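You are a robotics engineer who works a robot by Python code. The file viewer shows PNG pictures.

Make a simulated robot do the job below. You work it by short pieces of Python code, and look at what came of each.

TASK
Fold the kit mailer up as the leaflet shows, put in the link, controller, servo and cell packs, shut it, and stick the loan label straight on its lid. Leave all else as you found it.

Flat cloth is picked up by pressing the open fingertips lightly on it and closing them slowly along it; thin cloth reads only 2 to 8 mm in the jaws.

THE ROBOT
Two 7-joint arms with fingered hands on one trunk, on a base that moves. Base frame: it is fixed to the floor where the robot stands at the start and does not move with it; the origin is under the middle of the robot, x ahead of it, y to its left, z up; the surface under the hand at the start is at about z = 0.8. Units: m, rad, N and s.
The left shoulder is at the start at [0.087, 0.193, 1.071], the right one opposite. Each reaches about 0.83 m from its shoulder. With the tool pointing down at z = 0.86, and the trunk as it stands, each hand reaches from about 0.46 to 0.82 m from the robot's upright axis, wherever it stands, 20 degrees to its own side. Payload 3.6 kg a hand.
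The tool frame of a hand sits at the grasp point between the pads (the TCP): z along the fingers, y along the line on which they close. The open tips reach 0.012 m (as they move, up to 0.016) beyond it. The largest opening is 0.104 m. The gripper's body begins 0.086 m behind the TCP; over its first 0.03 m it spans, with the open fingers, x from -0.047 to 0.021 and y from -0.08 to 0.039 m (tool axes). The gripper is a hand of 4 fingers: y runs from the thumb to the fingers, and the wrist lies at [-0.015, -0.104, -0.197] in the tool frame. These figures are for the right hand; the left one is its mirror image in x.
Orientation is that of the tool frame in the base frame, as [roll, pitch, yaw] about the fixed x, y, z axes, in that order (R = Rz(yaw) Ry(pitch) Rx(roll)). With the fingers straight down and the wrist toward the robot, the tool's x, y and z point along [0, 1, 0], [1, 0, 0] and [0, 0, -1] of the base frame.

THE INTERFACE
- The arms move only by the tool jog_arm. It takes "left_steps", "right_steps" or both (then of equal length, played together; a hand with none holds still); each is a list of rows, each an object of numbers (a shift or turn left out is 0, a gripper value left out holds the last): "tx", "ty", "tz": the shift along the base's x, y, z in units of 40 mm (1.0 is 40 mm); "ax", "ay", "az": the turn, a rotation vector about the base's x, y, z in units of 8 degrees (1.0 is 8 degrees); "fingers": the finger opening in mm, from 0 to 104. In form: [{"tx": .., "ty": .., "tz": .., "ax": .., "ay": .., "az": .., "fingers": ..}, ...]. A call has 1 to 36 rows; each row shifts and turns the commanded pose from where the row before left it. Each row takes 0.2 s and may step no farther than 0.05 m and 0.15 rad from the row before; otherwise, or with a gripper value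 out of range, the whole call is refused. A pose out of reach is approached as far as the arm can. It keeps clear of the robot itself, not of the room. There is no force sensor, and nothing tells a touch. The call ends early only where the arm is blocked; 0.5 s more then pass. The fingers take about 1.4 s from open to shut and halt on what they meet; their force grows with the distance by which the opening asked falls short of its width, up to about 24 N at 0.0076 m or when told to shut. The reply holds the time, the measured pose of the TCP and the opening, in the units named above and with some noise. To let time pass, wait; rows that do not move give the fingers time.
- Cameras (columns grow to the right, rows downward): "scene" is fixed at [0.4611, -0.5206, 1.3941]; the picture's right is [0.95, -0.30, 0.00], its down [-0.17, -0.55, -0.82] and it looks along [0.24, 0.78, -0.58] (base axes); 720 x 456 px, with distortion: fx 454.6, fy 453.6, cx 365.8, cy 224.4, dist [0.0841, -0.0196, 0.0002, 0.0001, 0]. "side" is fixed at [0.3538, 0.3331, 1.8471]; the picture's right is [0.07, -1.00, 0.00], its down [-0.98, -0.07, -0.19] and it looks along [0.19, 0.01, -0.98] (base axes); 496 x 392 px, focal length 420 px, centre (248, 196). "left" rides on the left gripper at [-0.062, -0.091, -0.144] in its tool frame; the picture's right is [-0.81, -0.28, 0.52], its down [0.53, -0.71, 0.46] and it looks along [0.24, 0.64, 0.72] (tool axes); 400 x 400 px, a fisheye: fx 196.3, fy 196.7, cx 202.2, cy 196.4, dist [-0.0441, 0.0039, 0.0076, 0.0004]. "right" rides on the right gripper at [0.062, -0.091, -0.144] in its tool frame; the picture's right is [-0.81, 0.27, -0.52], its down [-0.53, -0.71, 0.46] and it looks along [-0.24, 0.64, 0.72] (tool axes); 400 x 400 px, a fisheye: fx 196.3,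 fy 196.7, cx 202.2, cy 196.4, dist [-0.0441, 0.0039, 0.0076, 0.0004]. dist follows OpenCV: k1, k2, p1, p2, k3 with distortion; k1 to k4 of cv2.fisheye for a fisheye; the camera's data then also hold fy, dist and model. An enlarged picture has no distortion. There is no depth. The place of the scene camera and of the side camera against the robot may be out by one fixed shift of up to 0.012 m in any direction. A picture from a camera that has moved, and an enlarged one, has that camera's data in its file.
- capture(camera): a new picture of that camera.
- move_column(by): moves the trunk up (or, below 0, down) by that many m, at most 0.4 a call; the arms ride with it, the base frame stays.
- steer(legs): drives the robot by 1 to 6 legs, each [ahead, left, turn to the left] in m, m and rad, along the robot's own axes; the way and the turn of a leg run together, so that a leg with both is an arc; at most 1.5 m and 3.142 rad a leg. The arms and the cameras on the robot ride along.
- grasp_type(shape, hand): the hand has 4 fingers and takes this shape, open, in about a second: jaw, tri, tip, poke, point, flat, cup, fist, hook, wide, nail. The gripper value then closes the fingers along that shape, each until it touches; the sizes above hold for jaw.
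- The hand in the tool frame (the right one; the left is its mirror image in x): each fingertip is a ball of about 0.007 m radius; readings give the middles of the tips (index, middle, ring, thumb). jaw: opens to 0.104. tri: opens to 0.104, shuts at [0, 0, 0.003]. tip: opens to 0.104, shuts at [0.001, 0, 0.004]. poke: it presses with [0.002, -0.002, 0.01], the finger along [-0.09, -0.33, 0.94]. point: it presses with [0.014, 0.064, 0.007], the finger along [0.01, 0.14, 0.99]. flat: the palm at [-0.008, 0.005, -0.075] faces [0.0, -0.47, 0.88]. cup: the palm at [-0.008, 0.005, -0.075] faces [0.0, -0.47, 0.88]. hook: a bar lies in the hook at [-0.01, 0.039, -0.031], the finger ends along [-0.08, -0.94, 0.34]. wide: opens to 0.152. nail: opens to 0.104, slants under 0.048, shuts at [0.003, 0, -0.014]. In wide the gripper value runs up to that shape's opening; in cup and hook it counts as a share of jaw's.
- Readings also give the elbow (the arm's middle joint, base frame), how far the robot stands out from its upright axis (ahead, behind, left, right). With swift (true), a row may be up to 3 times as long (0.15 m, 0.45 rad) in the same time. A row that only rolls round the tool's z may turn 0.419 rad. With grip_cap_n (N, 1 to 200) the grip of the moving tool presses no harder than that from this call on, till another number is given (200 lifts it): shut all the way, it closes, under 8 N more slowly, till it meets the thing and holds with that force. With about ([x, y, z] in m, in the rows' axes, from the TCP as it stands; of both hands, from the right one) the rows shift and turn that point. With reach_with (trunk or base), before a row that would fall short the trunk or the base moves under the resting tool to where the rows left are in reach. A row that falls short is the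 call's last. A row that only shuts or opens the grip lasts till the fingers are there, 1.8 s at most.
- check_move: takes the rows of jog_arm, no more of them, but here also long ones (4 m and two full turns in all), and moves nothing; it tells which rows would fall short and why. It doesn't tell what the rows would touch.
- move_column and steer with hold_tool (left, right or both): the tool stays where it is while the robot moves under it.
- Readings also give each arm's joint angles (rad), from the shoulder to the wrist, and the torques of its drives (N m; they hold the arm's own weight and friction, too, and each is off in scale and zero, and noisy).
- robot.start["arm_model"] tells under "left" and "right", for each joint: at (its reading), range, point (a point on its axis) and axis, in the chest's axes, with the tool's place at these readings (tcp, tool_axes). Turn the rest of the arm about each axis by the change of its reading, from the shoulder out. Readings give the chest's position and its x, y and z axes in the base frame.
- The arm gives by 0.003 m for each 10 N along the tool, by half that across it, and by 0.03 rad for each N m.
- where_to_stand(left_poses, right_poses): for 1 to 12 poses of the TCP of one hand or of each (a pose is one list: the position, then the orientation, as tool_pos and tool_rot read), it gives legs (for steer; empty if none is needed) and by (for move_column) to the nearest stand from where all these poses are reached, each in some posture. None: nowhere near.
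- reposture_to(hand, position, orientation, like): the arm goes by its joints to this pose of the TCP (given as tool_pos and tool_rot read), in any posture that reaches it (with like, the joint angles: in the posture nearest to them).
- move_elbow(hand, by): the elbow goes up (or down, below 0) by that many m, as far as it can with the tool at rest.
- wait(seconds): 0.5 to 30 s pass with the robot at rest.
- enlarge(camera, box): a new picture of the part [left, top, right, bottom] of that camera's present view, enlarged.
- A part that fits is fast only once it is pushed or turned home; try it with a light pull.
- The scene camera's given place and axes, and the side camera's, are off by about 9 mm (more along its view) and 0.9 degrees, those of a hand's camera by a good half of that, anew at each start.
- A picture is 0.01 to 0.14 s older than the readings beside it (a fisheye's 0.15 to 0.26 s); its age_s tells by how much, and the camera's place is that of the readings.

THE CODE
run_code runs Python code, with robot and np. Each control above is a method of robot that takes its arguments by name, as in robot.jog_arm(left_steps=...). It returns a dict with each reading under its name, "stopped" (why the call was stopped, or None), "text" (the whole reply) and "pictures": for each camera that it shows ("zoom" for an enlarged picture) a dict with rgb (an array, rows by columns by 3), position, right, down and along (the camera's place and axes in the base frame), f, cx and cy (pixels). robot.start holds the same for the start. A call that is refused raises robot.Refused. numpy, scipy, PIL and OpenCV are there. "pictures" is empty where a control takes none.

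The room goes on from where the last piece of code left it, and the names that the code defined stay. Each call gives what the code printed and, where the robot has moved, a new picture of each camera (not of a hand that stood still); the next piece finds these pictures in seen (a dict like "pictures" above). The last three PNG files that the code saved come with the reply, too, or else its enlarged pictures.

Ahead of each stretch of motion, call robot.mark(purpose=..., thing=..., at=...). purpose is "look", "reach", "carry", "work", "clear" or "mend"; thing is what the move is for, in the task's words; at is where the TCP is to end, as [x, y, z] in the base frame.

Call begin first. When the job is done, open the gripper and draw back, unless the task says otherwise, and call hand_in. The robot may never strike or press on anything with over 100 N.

Request:
begin()

```text
The code runs in /workdir/runs/start0.
time: 0.0
left_tool_pos: [0.2011, 0.5374, 1.0113]
left_tool_rot: [3.141, 0.0, 1.57]
left_grip_width: 0.1034
left_shape: jaw
left_fingertips: [[-0.0054, 0.0583, 0.0031], [0.0109, 0.0588, 0.0034], [0.0278, 0.06, 0.0001], [-0.0002, -0.0592, 0.0017]]
left_joint angles: [-0.635, 0.845, 1.995, 1.95, 1.831, -1.67, -0.29]
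left_joint torques: [-2.55, 3.37, 7.69, 0.08, 0.11, 0.72, -0.04]
left_elbow: [-0.0948, 0.4459, 1.0223]
right_tool_pos: [0.4165, 0.055, 1.0678]
right_tool_rot: [-3.141, 0.0, 1.571]
right_grip_width: 0.1035
right_shape: jaw
right_fingertips: [[0.0053, 0.058, 0.0028], [-0.0104, 0.0586, 0.0045], [-0.0284, 0.0595, -0.0001], [0.0003, -0.0592, 0.0023]]
right_joint angles: [2.628, 0.246, -1.325, 1.984, -1.66, 1.824, -1.436]
right_joint torques: [11.54, 1.29, 6.55, -3.04, -0.75, 0.2, 0.04]
right_elbow: [0.3611, -0.2424, 1.2155]
trunk travel left (down, up): [-0.3, 0.236]
robot x, y, heading: [-0.0021, 0.0006, -0.0]
stands out: [0.493, 0.284, 0.601, 0.303]
chest position: [0.0702, 0.0003, 1.082]
chest axes: [[0.8266, 0.0, -0.5628], [0.0, 1.0, 0.0], [0.5628, 0.0, 0.8266]]
at 0 s; pictures: scene, right, left, side
```

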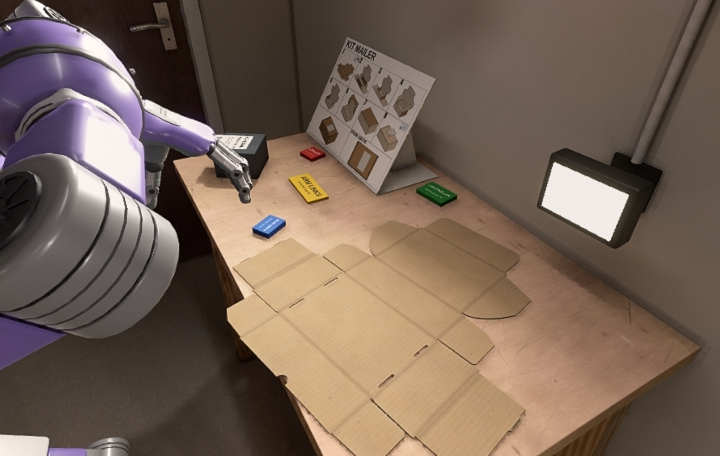

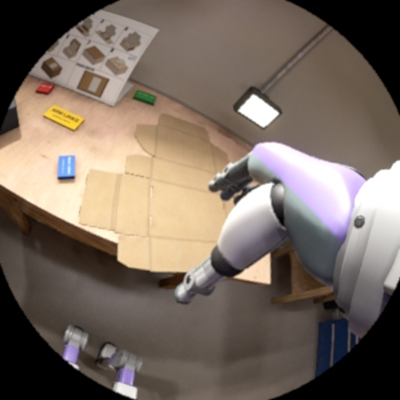

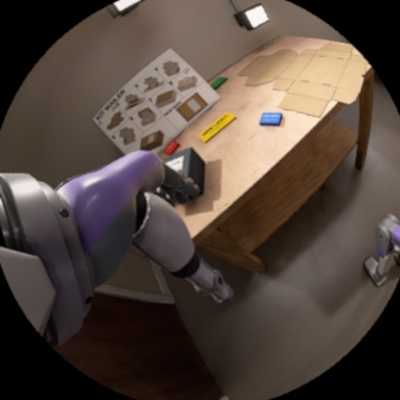

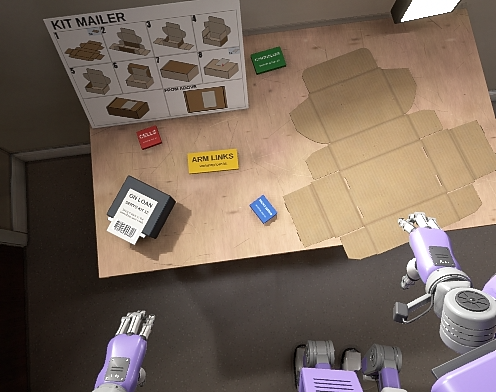

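```python
import os, json
from PIL import Image
print(os.getcwd())
print({k:(v if k not in('pictures',) else None) for k,v in robot.start.items() if k!='text'})
for k,p in robot.start['pictures'].items():
    print(k,{a:b for a,b in p.items() if a!='rgb'})
r=robot.enlarge(camera='side',box=[40,0,150,70])
print(r['text'])
z=r['pictures']['zoom']; print({a:b for a,b in z.items() if a!='rgb'}, z['rgb'].shape)
Image.fromarray(z['rgb']).save('a.png')
r=robot.enlarge(camera='side',box=[140,0,250,70]);Image.fromarray(r['pictures']['zoom']['rgb']).save('b.png')
r=robot.enlarge(camera='side',box=[60,55,250,130]);Image.fromarray(r['pictures']['zoom']['rgb']).save('c.png')
```

```text
/workdir/runs/start0
{'stopped': None, 'time': 0.0, 'left_tool_pos': [0.2011, 0.5374, 1.0113], 'left_tool_rot': [3.141, 0.0, 1.57], 'left_grip_width': 0.1034, 'left_shape': 'jaw', 'left_fingertips': [[-0.0054, 0.0583, 0.0031], [0.0109, 0.0588, 0.0034], [0.0278, 0.06, 0.0001], [-0.0002, -0.0592, 0.0017]], 'left_joint angles': [-0.635, 0.845, 1.995, 1.95, 1.831, -1.67, -0.29], 'left_joint torques': [-2.55, 3.37, 7.69, 0.08, 0.11, 0.72, -0.04], 'left_elbow': [-0.0948, 0.4459, 1.0223], 'right_tool_pos': [0.4165, 0.055, 1.0678], 'right_tool_rot': [-3.141, 0.0, 1.571], 'right_grip_width': 0.1035, 'right_shape': 'jaw', 'right_fingertips': [[0.0053, 0.058, 0.0028], [-0.0104, 0.0586, 0.0045], [-0.0284, 0.0595, -0.0001], [0.0003, -0.0592, 0.0023]], 'right_joint angles': [2.628, 0.246, -1.325, 1.984, -1.66, 1.824, -1.436], 'right_joint torques': [11.54, 1.29, 6.55, -3.04, -0.75, 0.2, 0.04], 'right_elbow': [0.3611, -0.2424, 1.2155], 'trunk travel left (down, up)': [-0.3, 0.236], 'robot x, y, heading': [-0.0021, 0.0006, -0.0], 'stands out': [0.493, 0.284, 0.601, 0.303], 'chest position': [0.0702, 0.0003, 1.082],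 'chest axes': [[0.8266, 0.0, -0.5628], [0.0, 1.0, 0.0], [0.5628, 0.0, 0.8266]], 'pictures': None, 'arm_model': {'left': {'at': [-0.6346, 0.84526, 1.99474, 1.94953, 1.8305, -1.66993, -0.29025], 'range': [[-1.15192, 2.96706], [-0.40143, 2.56563], [-2.56563, 2.56563], [0.03491, 2.51327], [-2.86234, 2.86234], [-2.00713, 2.00713], [-3.00197, 3.00197]], 'point': [[0.02, 0.1246, 0.0], [0.02, 0.1926, 0.0], [-0.0168, 0.2626, -0.05], [-0.1006, 0.4437, -0.1436], [-0.0908, 0.4967, -0.0634], [-0.0491, 0.5526, 0.1196], [0.003, 0.5526, 0.1019]], 'axis': [[0.0, -1.0, 0.0], [0.8053, 0.0, -0.5928], [0.3934, -0.7481, 0.5344], [0.9165, 0.273, -0.2925], [-0.2132, -0.2854, -0.9344], [0.0919, -0.958, 0.2717], [-0.9468, 0.0005, 0.3217]], 'slides': [False, False, False, False, False, False, False], 'tcp': [0.1482, 0.5375, 0.0152], 'tool_axes': [[0.0003, 1.0, -0.0007], [0.8268, 0.0002, 0.5625], [0.5625, -0.0007, -0.8268]]}, 'right': {'at': [2.62812, 0.24557, -1.32558, 1.98374, -1.65981, 1.82422, -1.43658], 'range': [[-1.15192, 2.96706], [-0.40143, 2.56563], [-2.56563, 2.56563], [0.03491, 2.51327], [-2.86234, 2.86234], [-2.00713, 2.00713], [-3.00197, 3.00197]], 'point': [[0.02, -0.1246, 0.0], [0.02, -0.1926, 0.0], [0.0646, -0.2154, 0.0791], [0.1659, -0.241, 0.2731], [0.1518, -0.1481, 0.2956], [0.0972, 0.0398, 0.2875], [0.1493, 0.0398, 0.2698]], 'axis': [[0.0, -1.0, 0.0], [0.8711, 0.0, -0.4912], [0.4764, -0.2432, 0.8449], [-0.874, -0.2355, 0.4251], [-0.2788, 0.9594, -0.0416], [-0.3187, -0.1333, -0.9384], [0.9469, -0.0001, -0.3215]], 'slides': [False, False, False, False, False, False, False], 'tcp': [0.2945, 0.0548, 0.1832], 'tool_axes': [[0.0003, 1.0, 0.0004], [0.8266, -0.0005, 0.5627], [0.5627, 0.0002, -0.8266]]}}}
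scene {'position': array([ 0.4611, -0.5206,  1.3941]), 'right': array([ 0.9542, -0.2991,  0.    ]), 'down': array([-0.1727, -0.5508, -0.8166]), 'along': array([ 0.2442,  0.7792, -0.5773]), 'f': 454.6, 'cx': 365.8, 'cy': 224.4, 'fy': 453.6, 'dist': array([ 0.0841, -0.0196,  0.0002,  0.0001,  0.    ]), 'model': 'radial', 'age_s': 0.044}
right {'position': array([0.3243, 0.1163, 1.2108]), 'right': array([ 0.2748, -0.8121,  0.5146]), 'down': array([-0.7144, -0.5308, -0.456 ]), 'along': array([ 0.6435, -0.2423, -0.7261]), 'f': 196.3, 'cx': 202.2, 'cy': 196.4, 'fy': 196.7, 'dist': array([-0.0441,  0.0039,  0.0076,  0.0004]), 'model': 'fisheye', 'age_s': 0.227}
left {'position': array([0.1104, 0.4762, 1.1562]), 'right': array([-0.2752, -0.8113, -0.5159]), 'down': array([-0.7139,  0.5318, -0.4555]), 'along': array([ 0.6439,  0.2429, -0.7256]), 'f': 196.3, 'cx': 202.2, 'cy': 196.4, 'fy': 196.7, 'dist': array([-0.0441,  0.0039,  0.0076,  0.0004]), 'model': 'fisheye', 'age_s': 0.178}
side {'position': array([0.3538, 0.3331, 1.8471]), 'right': array([ 0.0741, -0.9973,  0.    ]), 'down': array([-0.9788, -0.0727, -0.1914]), 'along': array([ 0.1909,  0.0142, -0.9815]), 'f': 420.3, 'cx': 248.0, 'cy': 196.0, 'age_s': 0.044}
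4.51 times; it has an f, cx and cy of its own
{'position': array([0.3538, 0.3331, 1.8471]), 'right': array([ 0.0741, -0.9973,  0.    ]), 'down': array([-0.9788, -0.0727, -0.1914]), 'along': array([ 0.1909,  0.0142, -0.9815]), 'f': 1895.0, 'cx': 937.9, 'cy': 883.8, 'age_s': 0.044} (392, 496, 3)
at 0 s; pictures: a.png, b.png, c.png
```

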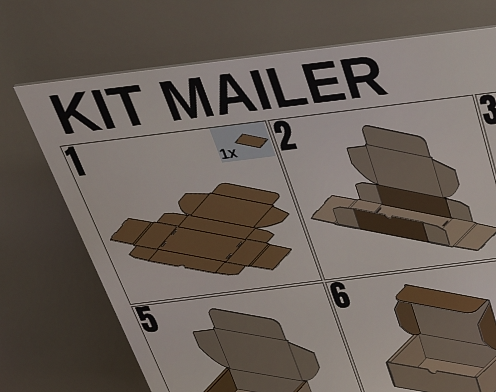

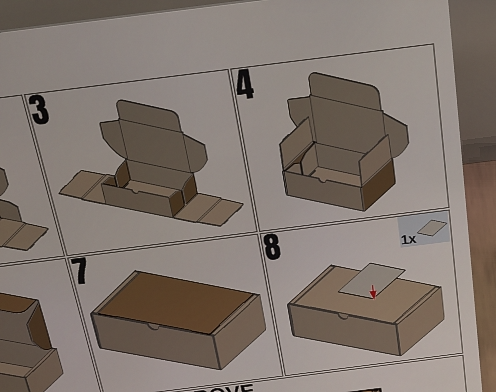

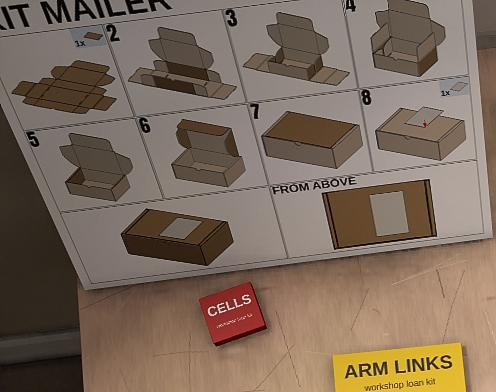

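```python
import cv2
def zoom(cam,box,name=None,scale=1):
    r=robot.enlarge(camera=cam,box=[int(v) for v in box]); z=r['pictures']['zoom']
    if name:
        im=z['rgb']
        if scale!=1: im=cv2.resize(im,None,fx=scale,fy=scale,interpolation=cv2.INTER_CUBIC)
        Image.fromarray(im).save(name)
    return z
def tile(zs,name,cols=2,scale=1):
    ims=[z['rgb'] if isinstance(z,dict) else z for z in zs]
    h=max(i.shape[0] for i in ims);w=max(i.shape[1] for i in ims)
    rows=(len(ims)+cols-1)//cols
    out=np.zeros((rows*h,cols*w,3),np.uint8)
    for n,i in enumerate(ims):
        out[n//cols*h:n//cols*h+i.shape[0],n%cols*w:n%cols*w+i.shape[1]]=i
    if scale!=1: out=cv2.resize(out,None,fx=scale,fy=scale,interpolation=cv2.INTER_CUBIC)
    Image.fromarray(out).save(name)
def bright(im,g=1.6):
    return (255*(im/255.)**(1/g)).astype(np.uint8)
zs=[zoom('side',b) for b in [[55,22,115,70],[100,18,160,66],[145,12,205,60],[185,8,245,56]]]
tile([bright(z['rgb']) for z in zs],'a.png',2,1.4)
zs=[zoom('side',b) for b in [[68,56,128,104],[110,52,170,100],[150,45,210,93],[190,42,250,90]]]
tile([bright(z['rgb']) for z in zs],'b.png',2,1.4)
zs=[zoom('side',b) for b in [[95,85,160,130],[160,78,240,125]]]+[zoom('side',[90,165,190,260]),zoom('side',[125,115,250,180])]
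tile([bright(z['rgb'],1.2) for z in zs],'c.png',2,1.4)
```

```text
at 0 s; pictures: a.png, b.png, c.png
```

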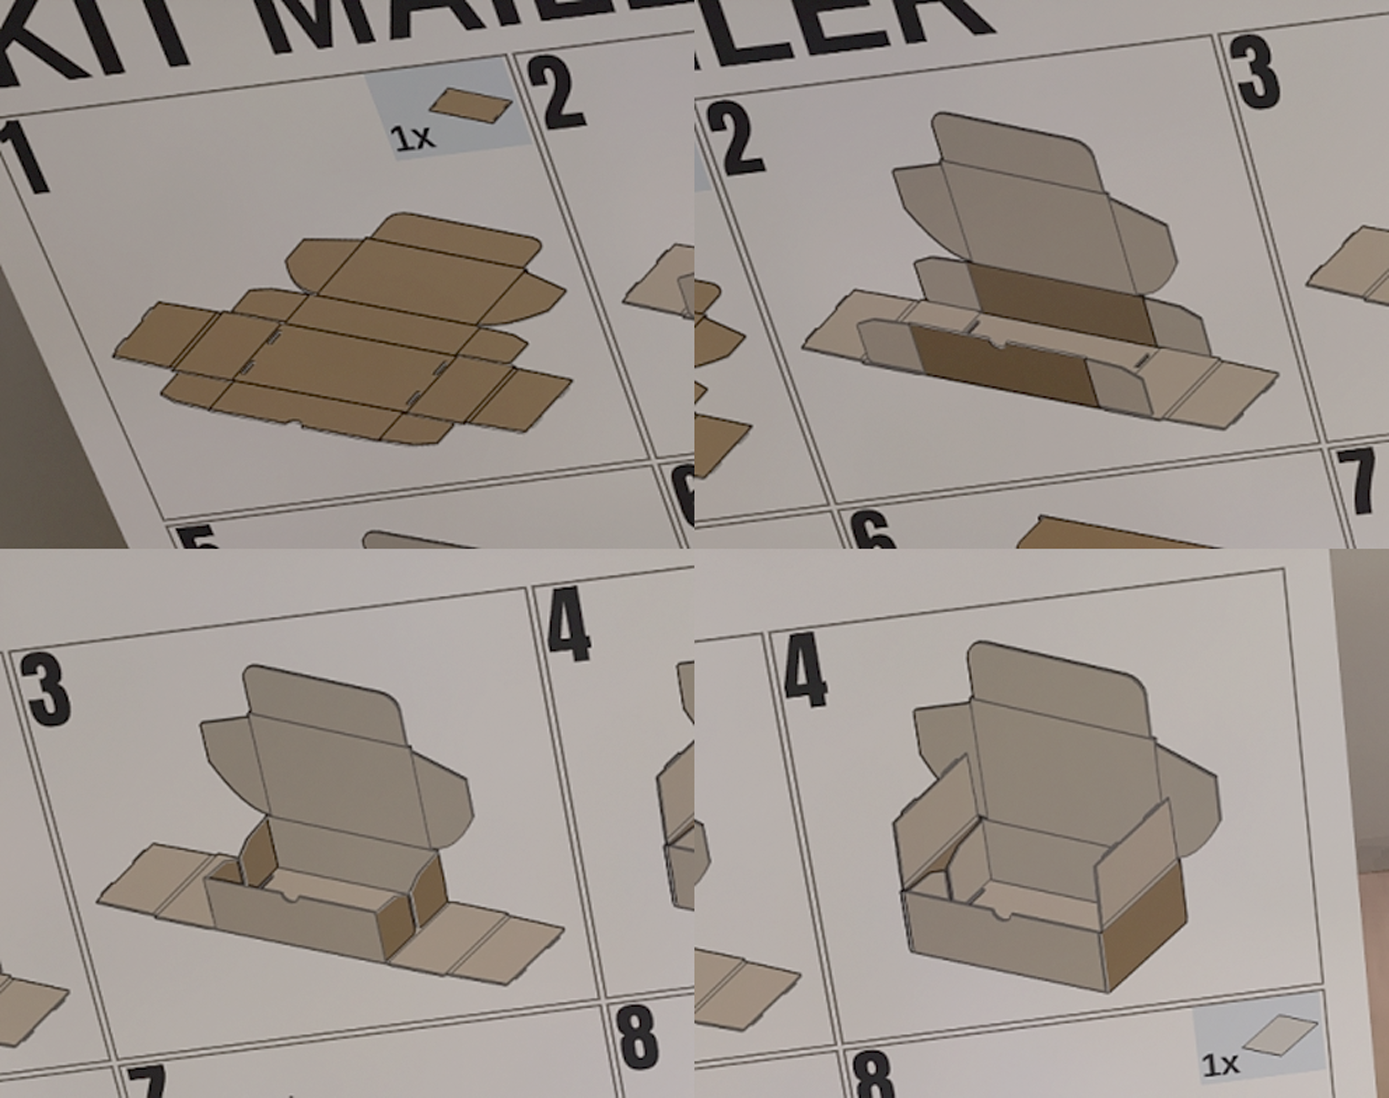

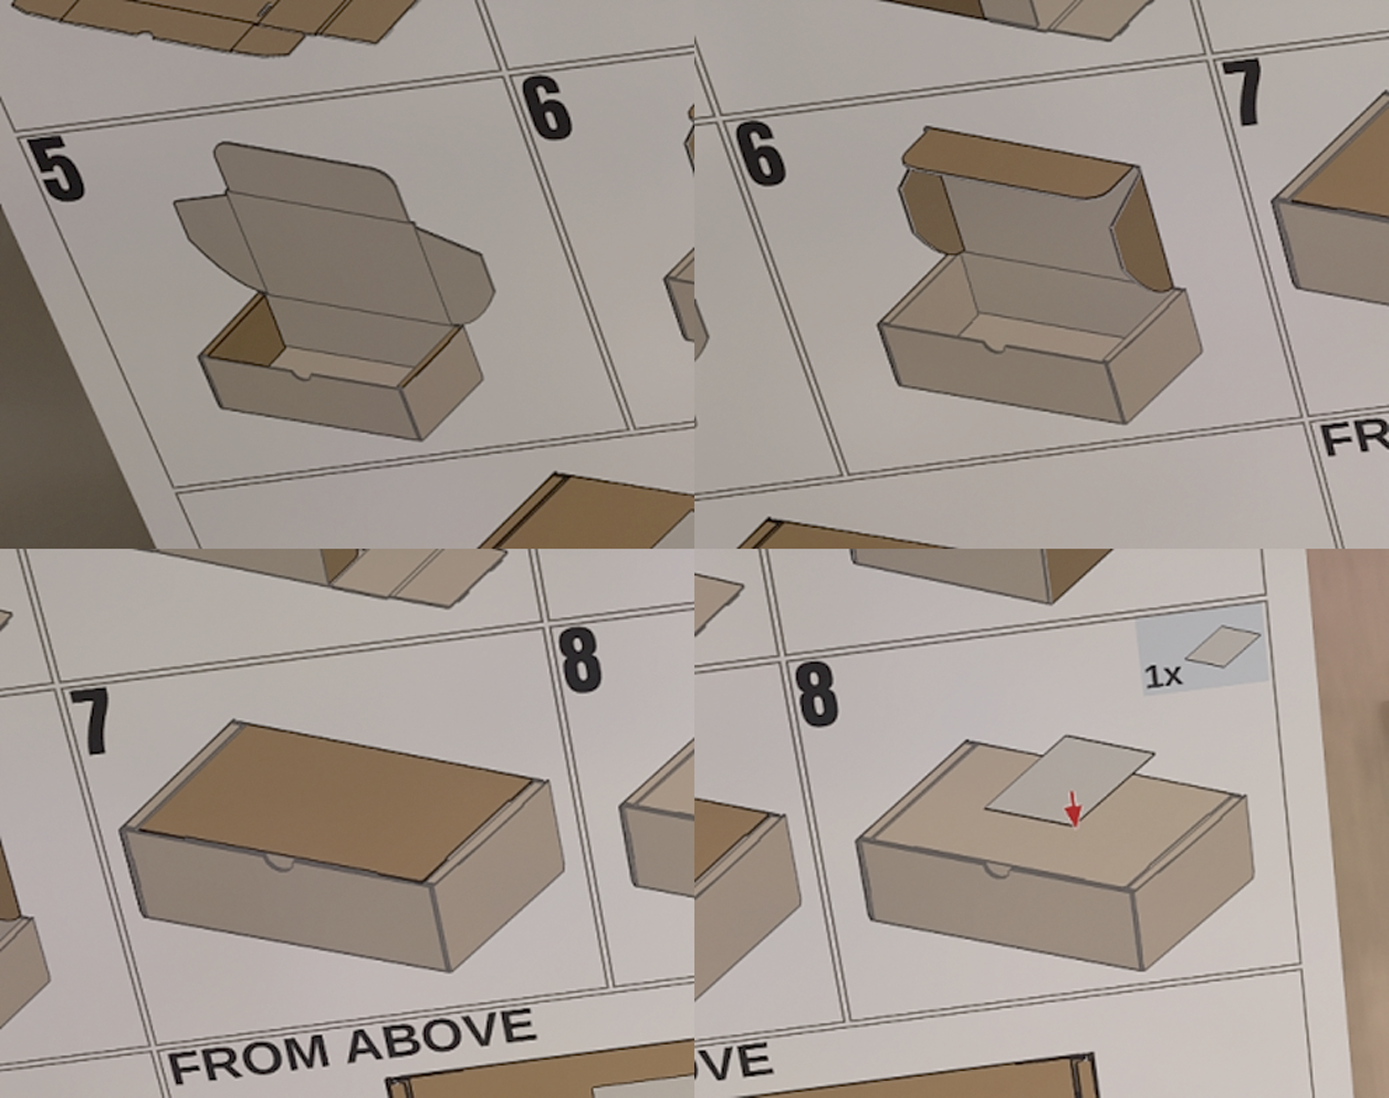

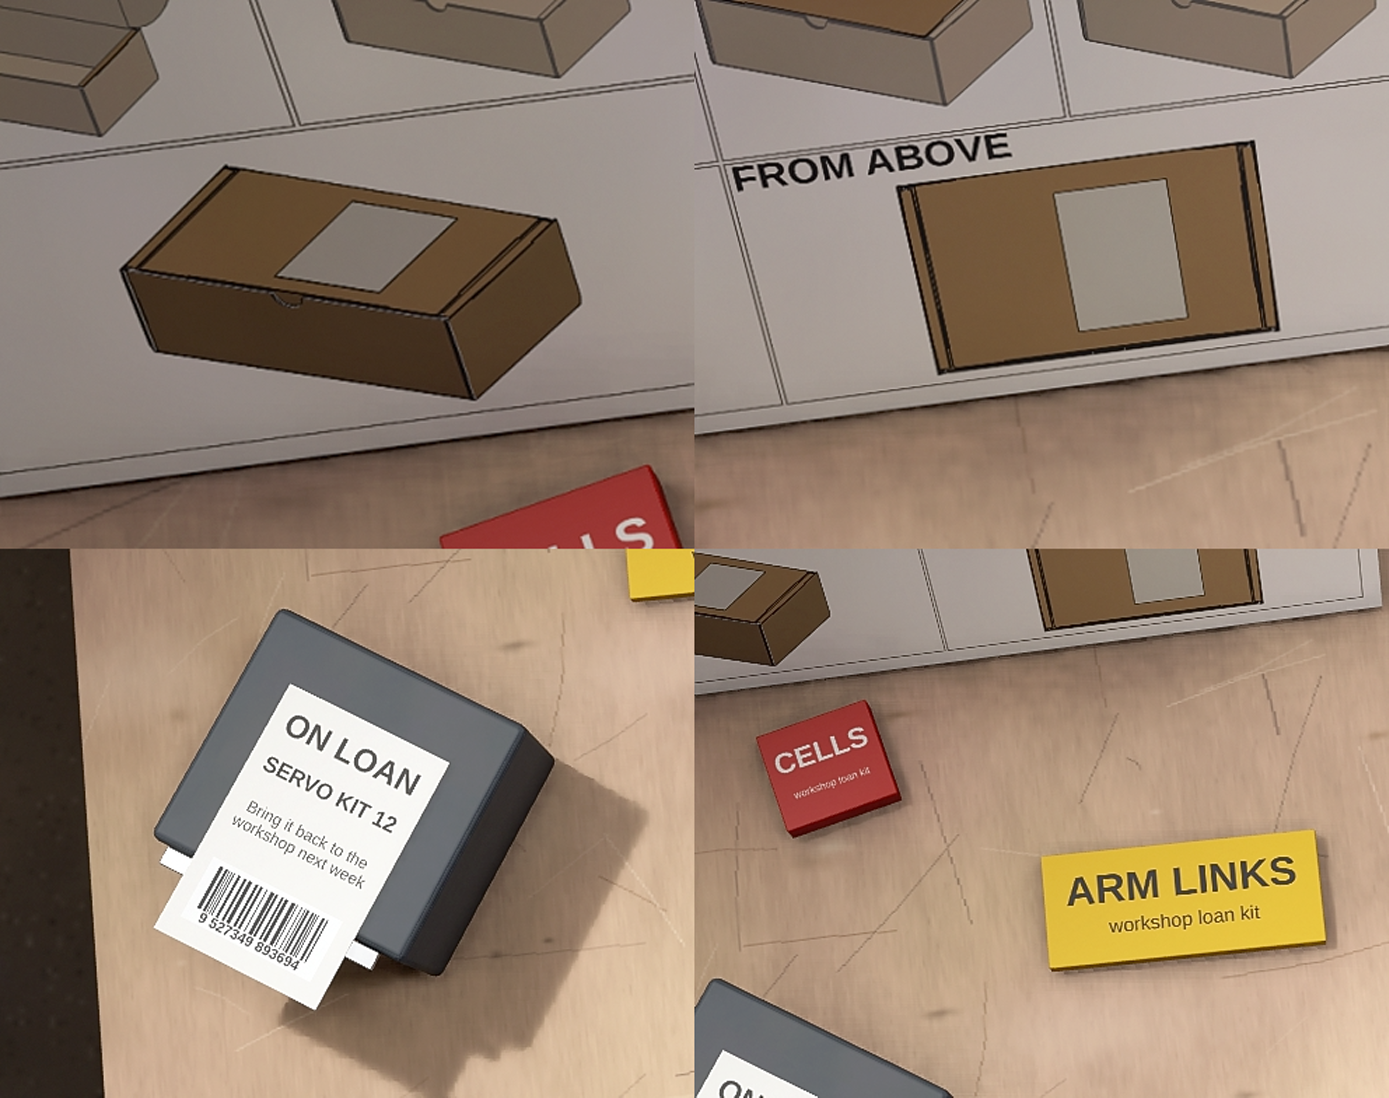

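```python
Z1=zoom('side',[270,35,496,270],'a.png',2.4)
Z2=zoom('scene',[215,200,545,456],'b.png',1.8)
Z3=zoom('scene',[170,110,470,260],'c.png',1.8)
for z in (Z1,Z2,Z3): print({a:b for a,b in z.items() if a!='rgb'}, z['rgb'].shape)
```

```text
{'position': array([0.3538, 0.3331, 1.8471]), 'right': array([ 0.0741, -0.9973,  0.    ]), 'down': array([-0.9788, -0.0727, -0.1914]), 'along': array([ 0.1909,  0.0142, -0.9815]), 'f': 701.0, 'cx': 82.3, 'cy': 268.6, 'age_s': 0.044} (392, 496, 3)
{'position': array([ 0.4611, -0.5206,  1.3941]), 'right': array([ 0.9542, -0.2991,  0.    ]), 'down': array([-0.1727, -0.5508, -0.8166]), 'along': array([ 0.2442,  0.7792, -0.5773]), 'f': 823.3, 'cx': 335.0, 'cy': 44.2, 'age_s': 0.044} (456, 720, 3)
{'position': array([ 0.4611, -0.5206,  1.3941]), 'right': array([ 0.9542, -0.2991,  0.    ]), 'down': array([-0.1727, -0.5508, -0.8166]), 'along': array([ 0.2442,  0.7792, -0.5773]), 'f': 1103.5, 'cx': 468.2, 'cy': 323.2, 'age_s': 0.044} (456, 720, 3)
at 0 s; pictures: a.png, b.png, c.png
```

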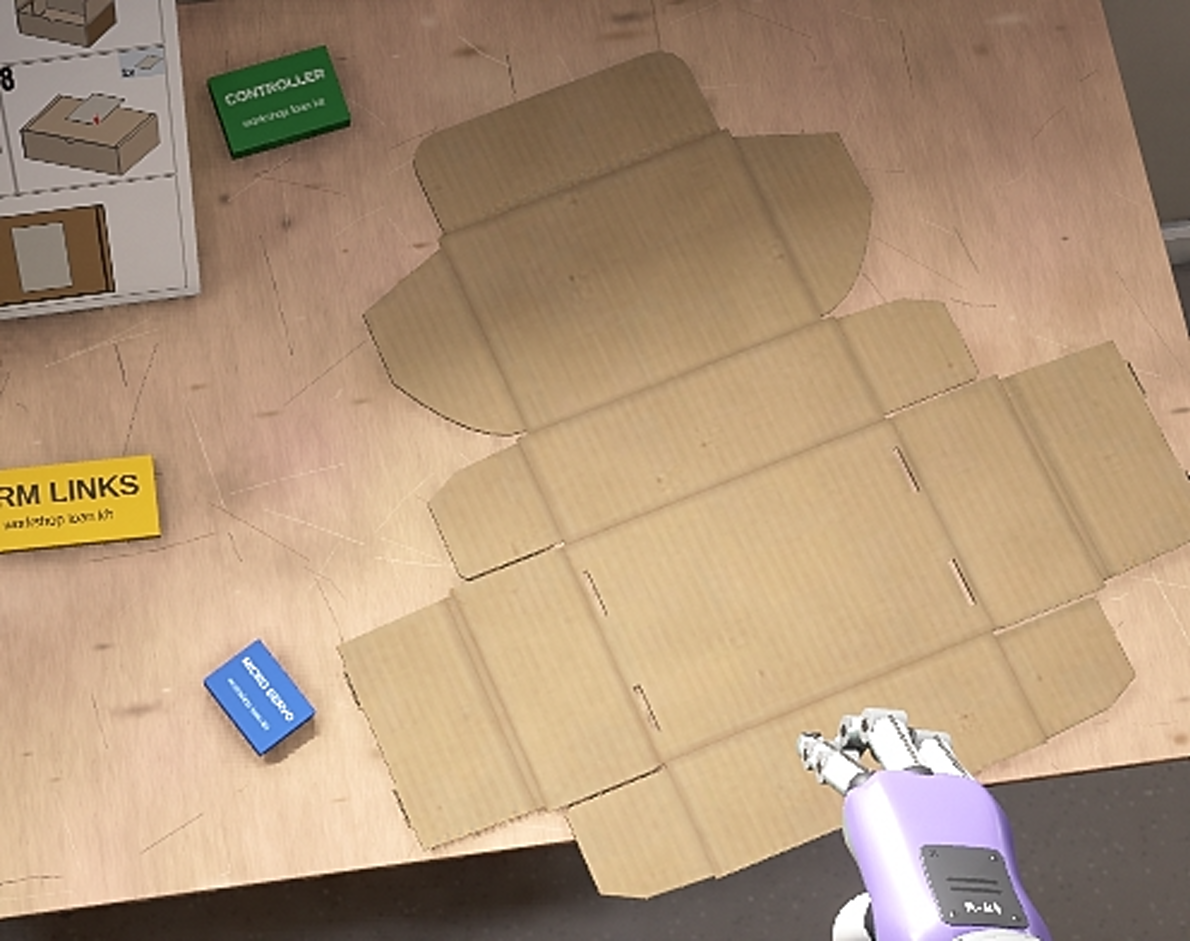

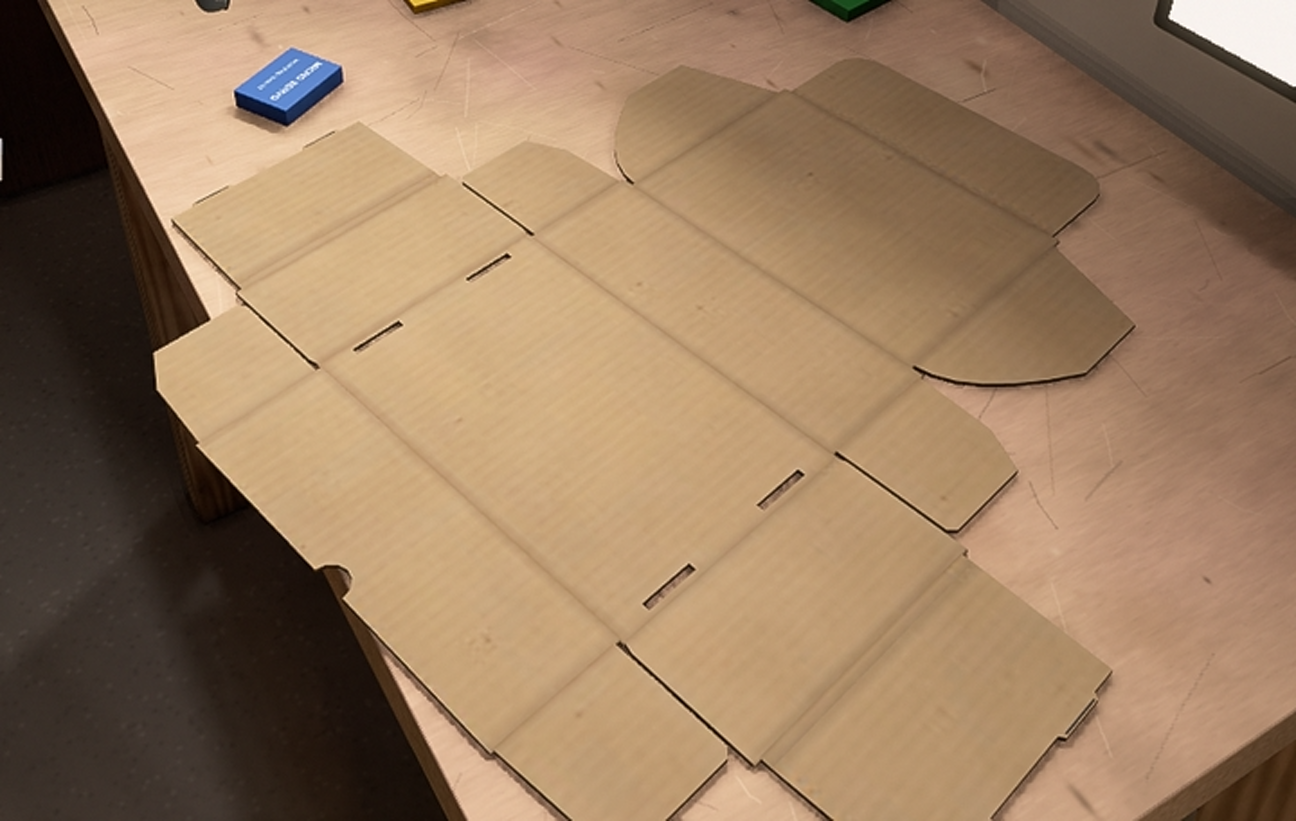

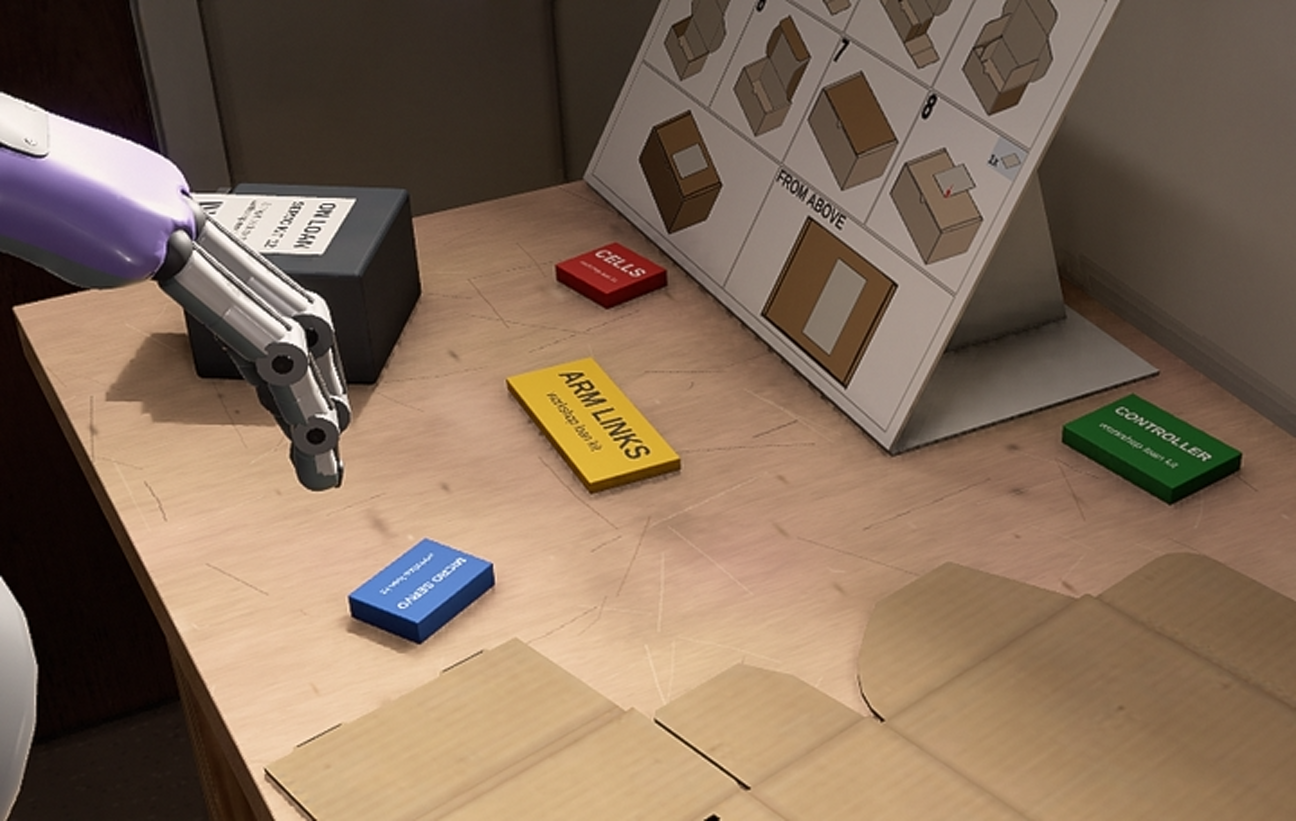

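```python
from scipy.spatial.transform import Rotation as Rot
np.set_printoptions(precision=4,suppress=True,linewidth=160)
def camR(p): return np.array([p['right'],p['down'],p['along']],float)
def ray(p,u,v,s=1):
    u=(u+0.5)/s-0.5; v=(v+0.5)/s-0.5
    K=np.array([[p['f'],0,p['cx']],[0,p.get('fy',p['f']),p['cy']],[0,0,1.]])
    if p.get('model')=='fisheye':
        x=(u-p['cx'])/p['f'];y=(v-p['cy'])/p['fy'];td=np.hypot(x,y);t=td;k=p['dist']
        for _ in range(30): t=td/(1+k[0]*t**2+k[1]*t**4+k[2]*t**6+k[3]*t**8)
        d=np.array([x/td*np.sin(t),y/td*np.sin(t),np.cos(t)])
    elif 'dist' in p:
        q=cv2.undistortPoints(np.array([[[u,v]]],float),K,np.array(p['dist']))[0,0]; d=np.array([q[0],q[1],1])
    else: d=np.array([(u-p['cx'])/p['f'],(v-p['cy'])/p['f'],1])
    d=camR(p).T@d
    return np.array(p['position'],float),d/np.linalg.norm(d)
def proj(p,P,s=1):
    P=np.atleast_2d(P); c=(P-p['position'])@camR(p).T
    if p.get('model')=='fisheye':
        r=np.hypot(c[:,0],c[:,1]);t=np.arctan2(r,c[:,2]);k=p['dist'];td=t*(1+k[0]*t**2+k[1]*t**4+k[2]*t**6+k[3]*t**8)
        uv=np.c_[p['f']*c[:,0]/r*td+p['cx'],p['fy']*c[:,1]/r*td+p['cy']]
    elif 'dist' in p:
        K=np.array([[p['f'],0,p['cx']],[0,p['fy'],p['cy']],[0,0,1.]])
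        uv=cv2.projectPoints(c,np.zeros(3),np.zeros(3),K,np.array(p['dist']))[0][:,0]
    else: uv=np.c_[p['f']*c[:,0]/c[:,2]+p['cx'],p['f']*c[:,1]/c[:,2]+p['cy']]
    return (uv+0.5)*s-0.5
def onz(p,u,v,z,s=1):
    o,d=ray(p,u,v,s); return o+d*(z-o[2])/d[2]
def tri(rays):
    A=np.zeros((3,3));b=np.zeros(3)
    for o,d in rays:
        M=np.eye(3)-np.outer(d,d);A+=M;b+=M@o
    P=np.linalg.solve(A,b)
    return P,[round(float(np.linalg.norm(np.cross(P-o,d))),4) for o,d in rays]
pts={'BL':((563,545),(533,234)),'BR':((886,415),(836,454)),'FL':((664,766),(318,367)),'FR':((994,632),(620,644)),
'hL':((524,433),(632,183)),'hR':((828,317),(916,369)),'tL':((441,237),(793,91)),'tR':((728,131),(1057,240)),
'LinB':((339,646),(359,122)),'LinF':((428,850),(172,221)),'RinB':((1113,341),(1112,671)),'fwL':((716,878),(197,446)),'fwR':((1046,740),(494,753)),
'wingL':((363,316),(682,65)),'wingR':((838,133),(1135,326))}
for k,(a,b) in pts.items():
    P,e=tri([ray(Z1,*a,2.4),ray(Z2,*b,1.8)]);print(k,P,e,onz(Z1,*a,0.803,2.4),onz(Z2,*b,0.803,1.8))
```

```text
BL [0.6272 0.1236 0.8168] [0.0081, 0.0081] [0.6394 0.1203 0.803 ] [0.6226 0.1365 0.803 ]
BR [ 0.7292 -0.0798  0.8144] [0.0081, 0.0081] [ 0.742  -0.0861  0.803 ] [ 0.7255 -0.073   0.803 ]
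FL [0.4912 0.0557 0.8154] [0.0089, 0.0089] [0.502  0.0529 0.803 ] [0.4828 0.0662 0.803 ]
FR [ 0.5927 -0.1486  0.8126] [0.0076, 0.0076] [ 0.6028 -0.1537  0.803 ] [ 0.587  -0.1437  0.803 ]
hL [0.6984 0.1513 0.8171] [0.0086, 0.0086] [0.7124 0.148  0.803 ] [0.6947 0.1647 0.803 ]
hR [ 0.7926 -0.0415  0.8167] [0.0076, 0.0076] [ 0.8068 -0.0484  0.803 ] [ 0.7916 -0.0321  0.803 ]
tL [0.8299 0.2107 0.8175] [0.0068, 0.0068] [0.8442 0.208  0.803 ] [0.8309 0.226  0.803 ]
tR [0.9182 0.0257 0.8179] [0.0072, 0.0072] [0.9346 0.0191 0.803 ] [0.9209 0.0374 0.803 ]
LinB [0.5496 0.2603 0.8196] [0.01, 0.01] [0.563  0.2594 0.803 ] [0.5418 0.2796 0.803 ]
LinF [0.4274 0.1979 0.8175] [0.0104, 0.0104] [0.439  0.1971 0.803 ] [0.416  0.2138 0.803 ]
RinB [ 0.7918 -0.2263  0.814 ] [0.0068, 0.0068] [ 0.804  -0.2347  0.803 ] [ 0.7902 -0.2215  0.803 ]
fwL [0.4252 0.0215 0.8133] [0.009, 0.009] [0.435  0.0195 0.803 ] [0.4155 0.0297 0.803 ]
fwR [ 0.5271 -0.1809  0.8115] [0.0074, 0.0074] [ 0.536  -0.1851  0.803 ] [ 0.5205 -0.177   0.803 ]
wingL [0.7692 0.2586 0.8201] [0.008, 0.008] [0.7849 0.2565 0.803 ] [0.7691 0.2781 0.803 ]
wingR [ 0.9232 -0.0474  0.8155] [0.0075, 0.0075] [ 0.9387 -0.0547  0.803 ] [ 0.9236 -0.0393  0.803 ]
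at 0 s; pictures: none, as the robot has not moved
```

```python
zs=[zoom('scene',b) for b in [[420,370,540,446],[440,285,560,361],[430,215,550,291],[215,250,335,326]]]
tile(zs,'a.png',2)
zs=[zoom('scene',b) for b in [[250,350,370,426],[330,380,450,456],[310,210,430,286],[350,330,470,406]]]
tile(zs,'b.png',2)
```

```text
at 0 s; pictures: a.png, b.png
```

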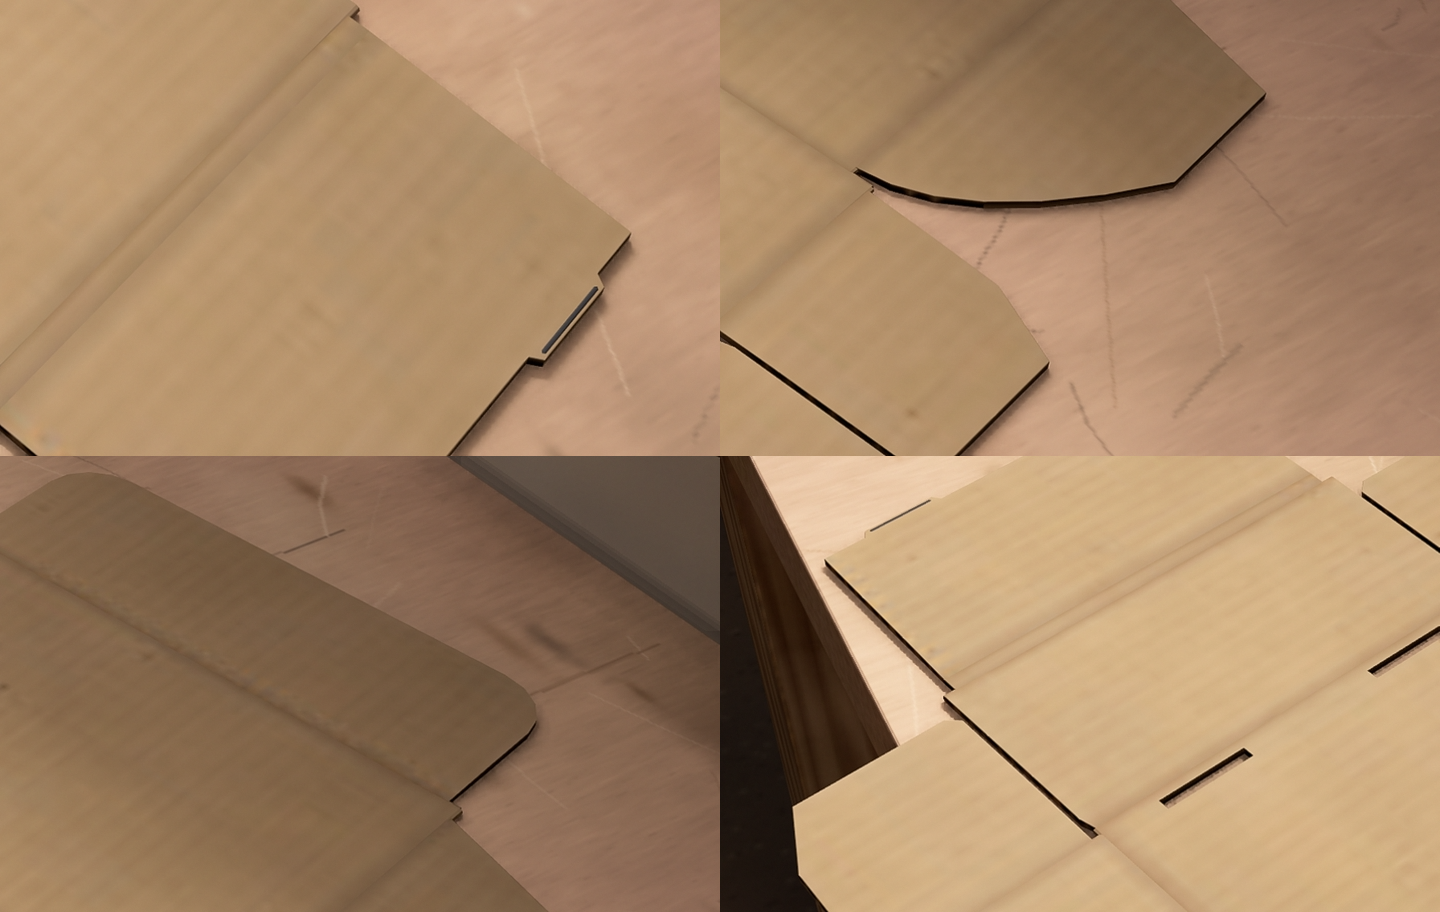

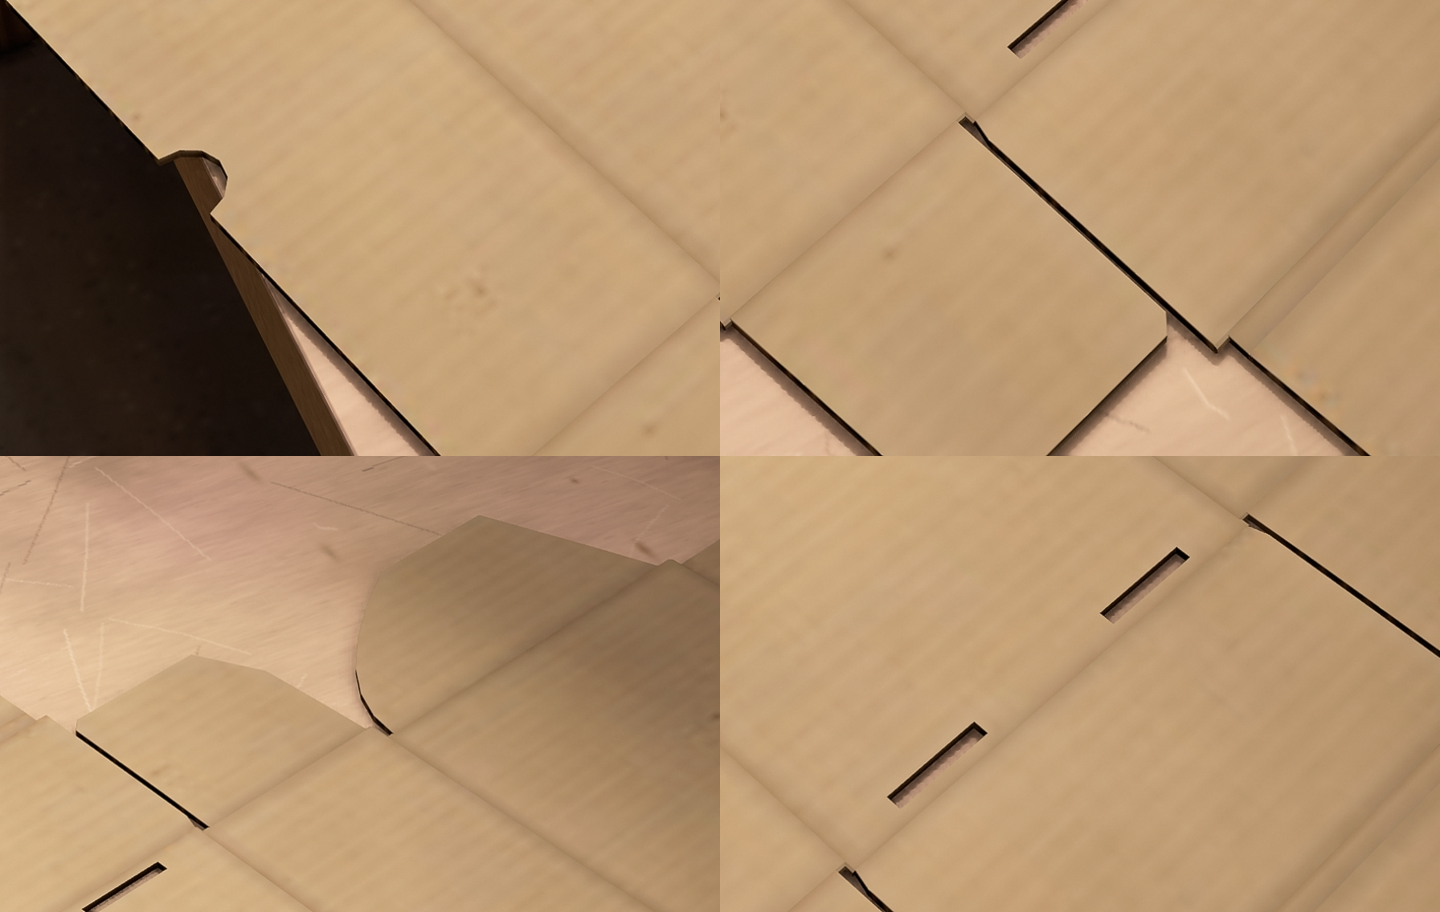

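```python
S0=robot.start['pictures']
def hires(cam,box,k=4):
    """mosaic of enlargements -> list of zoom pics"""
    W,H=(720,456) if cam=='scene' else ((496,392) if cam=='side' else (400,400))
    w,h=W/k,H/k; out=[]
    nx=max(1,int(np.ceil((box[2]-box[0]-w*0.1)/(w*0.9))));ny=max(1,int(np.ceil((box[3]-box[1]-h*0.1)/(h*0.9))))
    for x in np.linspace(box[0],max(box[0],box[2]-w),nx):
        for y in np.linspace(box[1],max(box[1],box[3]-h),ny):
            x=min(x,W-w);y=min(y,H-h)
            out.append(zoom(cam,[x,y,x+w,y+h]))
    return out
def warp(zs,O,ex,ey,nx,ny):
    """image whose pixel (i,j) is point O+i*ex+j*ey"""
    I,J=np.meshgrid(np.arange(nx),np.arange(ny))
    P=O+I.reshape(-1,1)*ex+J.reshape(-1,1)*ey
    out=np.zeros((ny,nx,3),np.uint8);best=np.zeros((ny,nx))
    for z in zs:
        uv=proj(z,P).astype(np.float32).reshape(ny,nx,2)
        h,w=z['rgb'].shape[:2]
        m=np.minimum(np.minimum(uv[...,0],w-1-uv[...,0]),np.minimum(uv[...,1],h-1-uv[...,1]))
        im=cv2.remap(z['rgb'],uv[...,0],uv[...,1],cv2.INTER_CUBIC)
        s=m>best; out[s]=im[s];best[s]=m[s]
    return out
HS=hires('side',[85,15,496,285],4); HC=hires('scene',[170,125,705,456],4)
print(len(HS),len(HC))
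res=0.001
O=np.array([1.1,0.8,0.8]);ex=np.array([0,-res,0]);ey=np.array([-res,0,0])
oS=warp(HS,O,ex,ey,1200,750);oC=warp(HC,O,ex,ey,1200,750)
Image.fromarray(oS).save('a.png');Image.fromarray(oC).save('b.png')
```

```text
12 16
at 0 s; pictures: a.png, b.png
```

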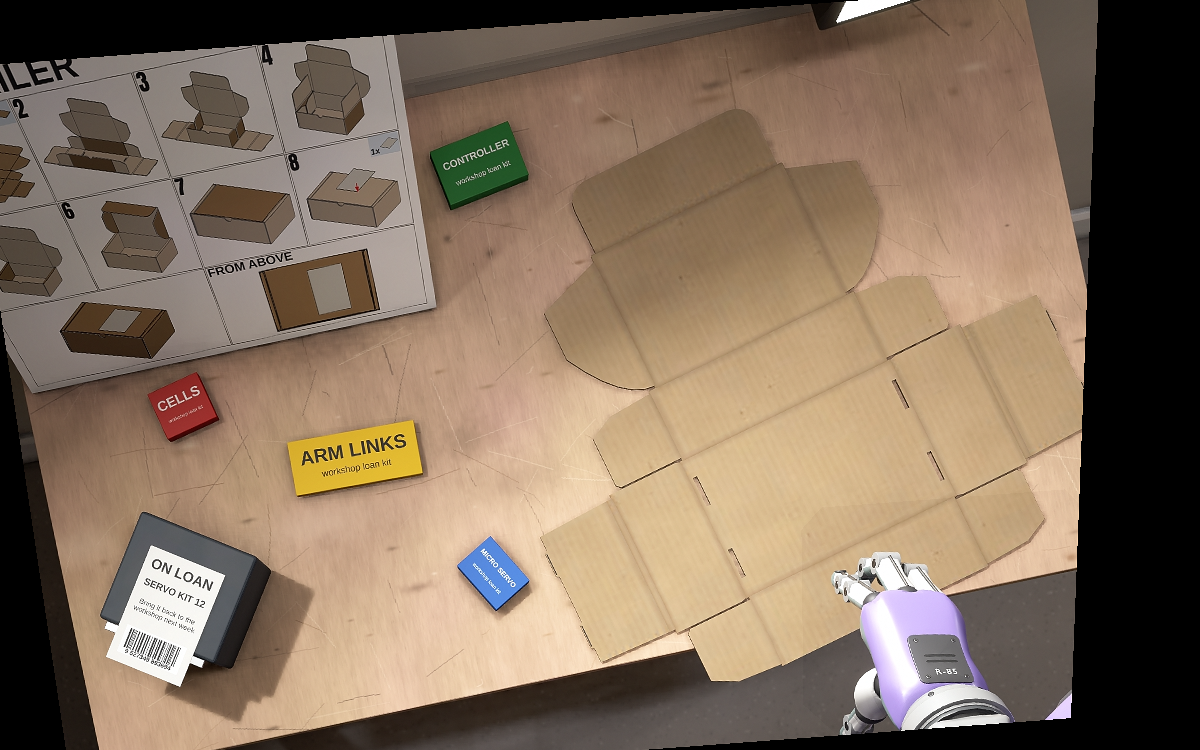

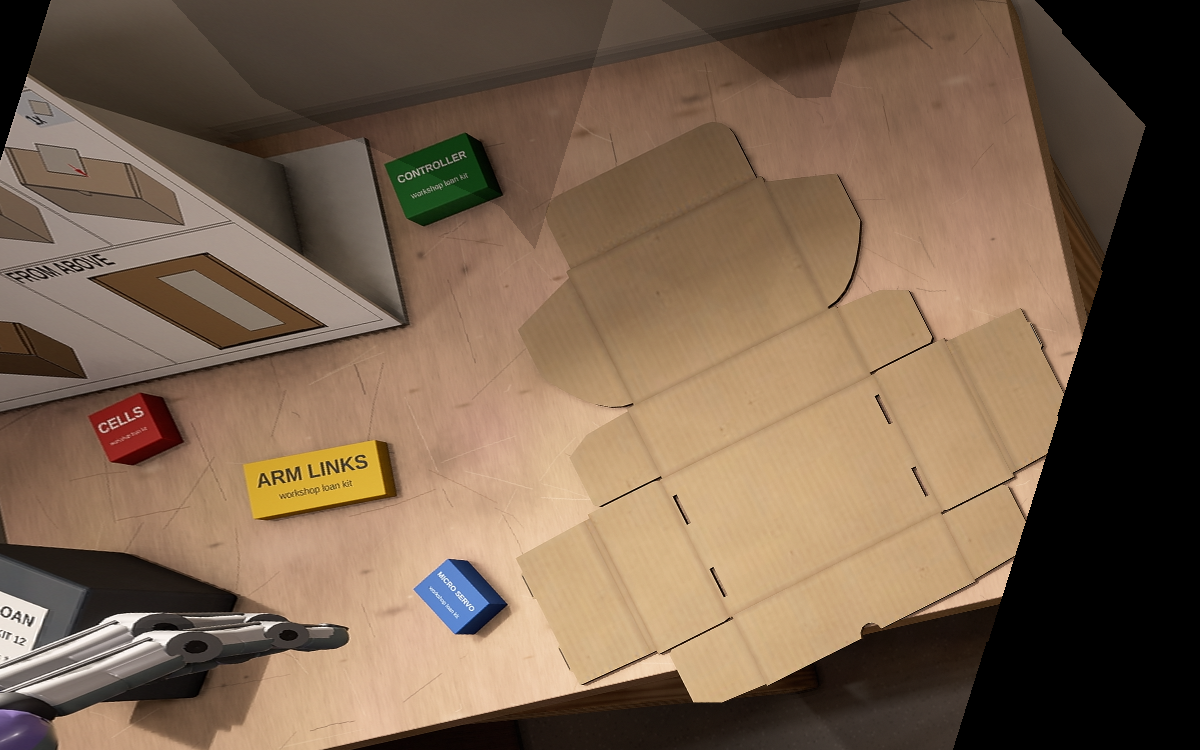

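```python
HR=hires('right',[10,80,280,280],4); HL=hires('left',[150,30,380,220],4)
print(len(HR),len(HL),{a:b for a,b in HR[0].items() if a!='rgb'})
oR=warp(HR,O,ex,ey,1200,750);oL=warp(HL,O,ex,ey,1200,750)
Image.fromarray(oR).save('a.png');Image.fromarray(oL).save('b.png')
```

```text
9 6 {'position': array([0.3243, 0.1163, 1.2108]), 'right': array([ 0.2748, -0.8121,  0.5146]), 'down': array([-0.7144, -0.5308, -0.456 ]), 'along': array([ 0.6435, -0.2423, -0.7261]), 'f': 194.8, 'cx': 417.6, 'cy': 417.6, 'age_s': 0.227}
at 0 s; pictures: a.png, b.png
```

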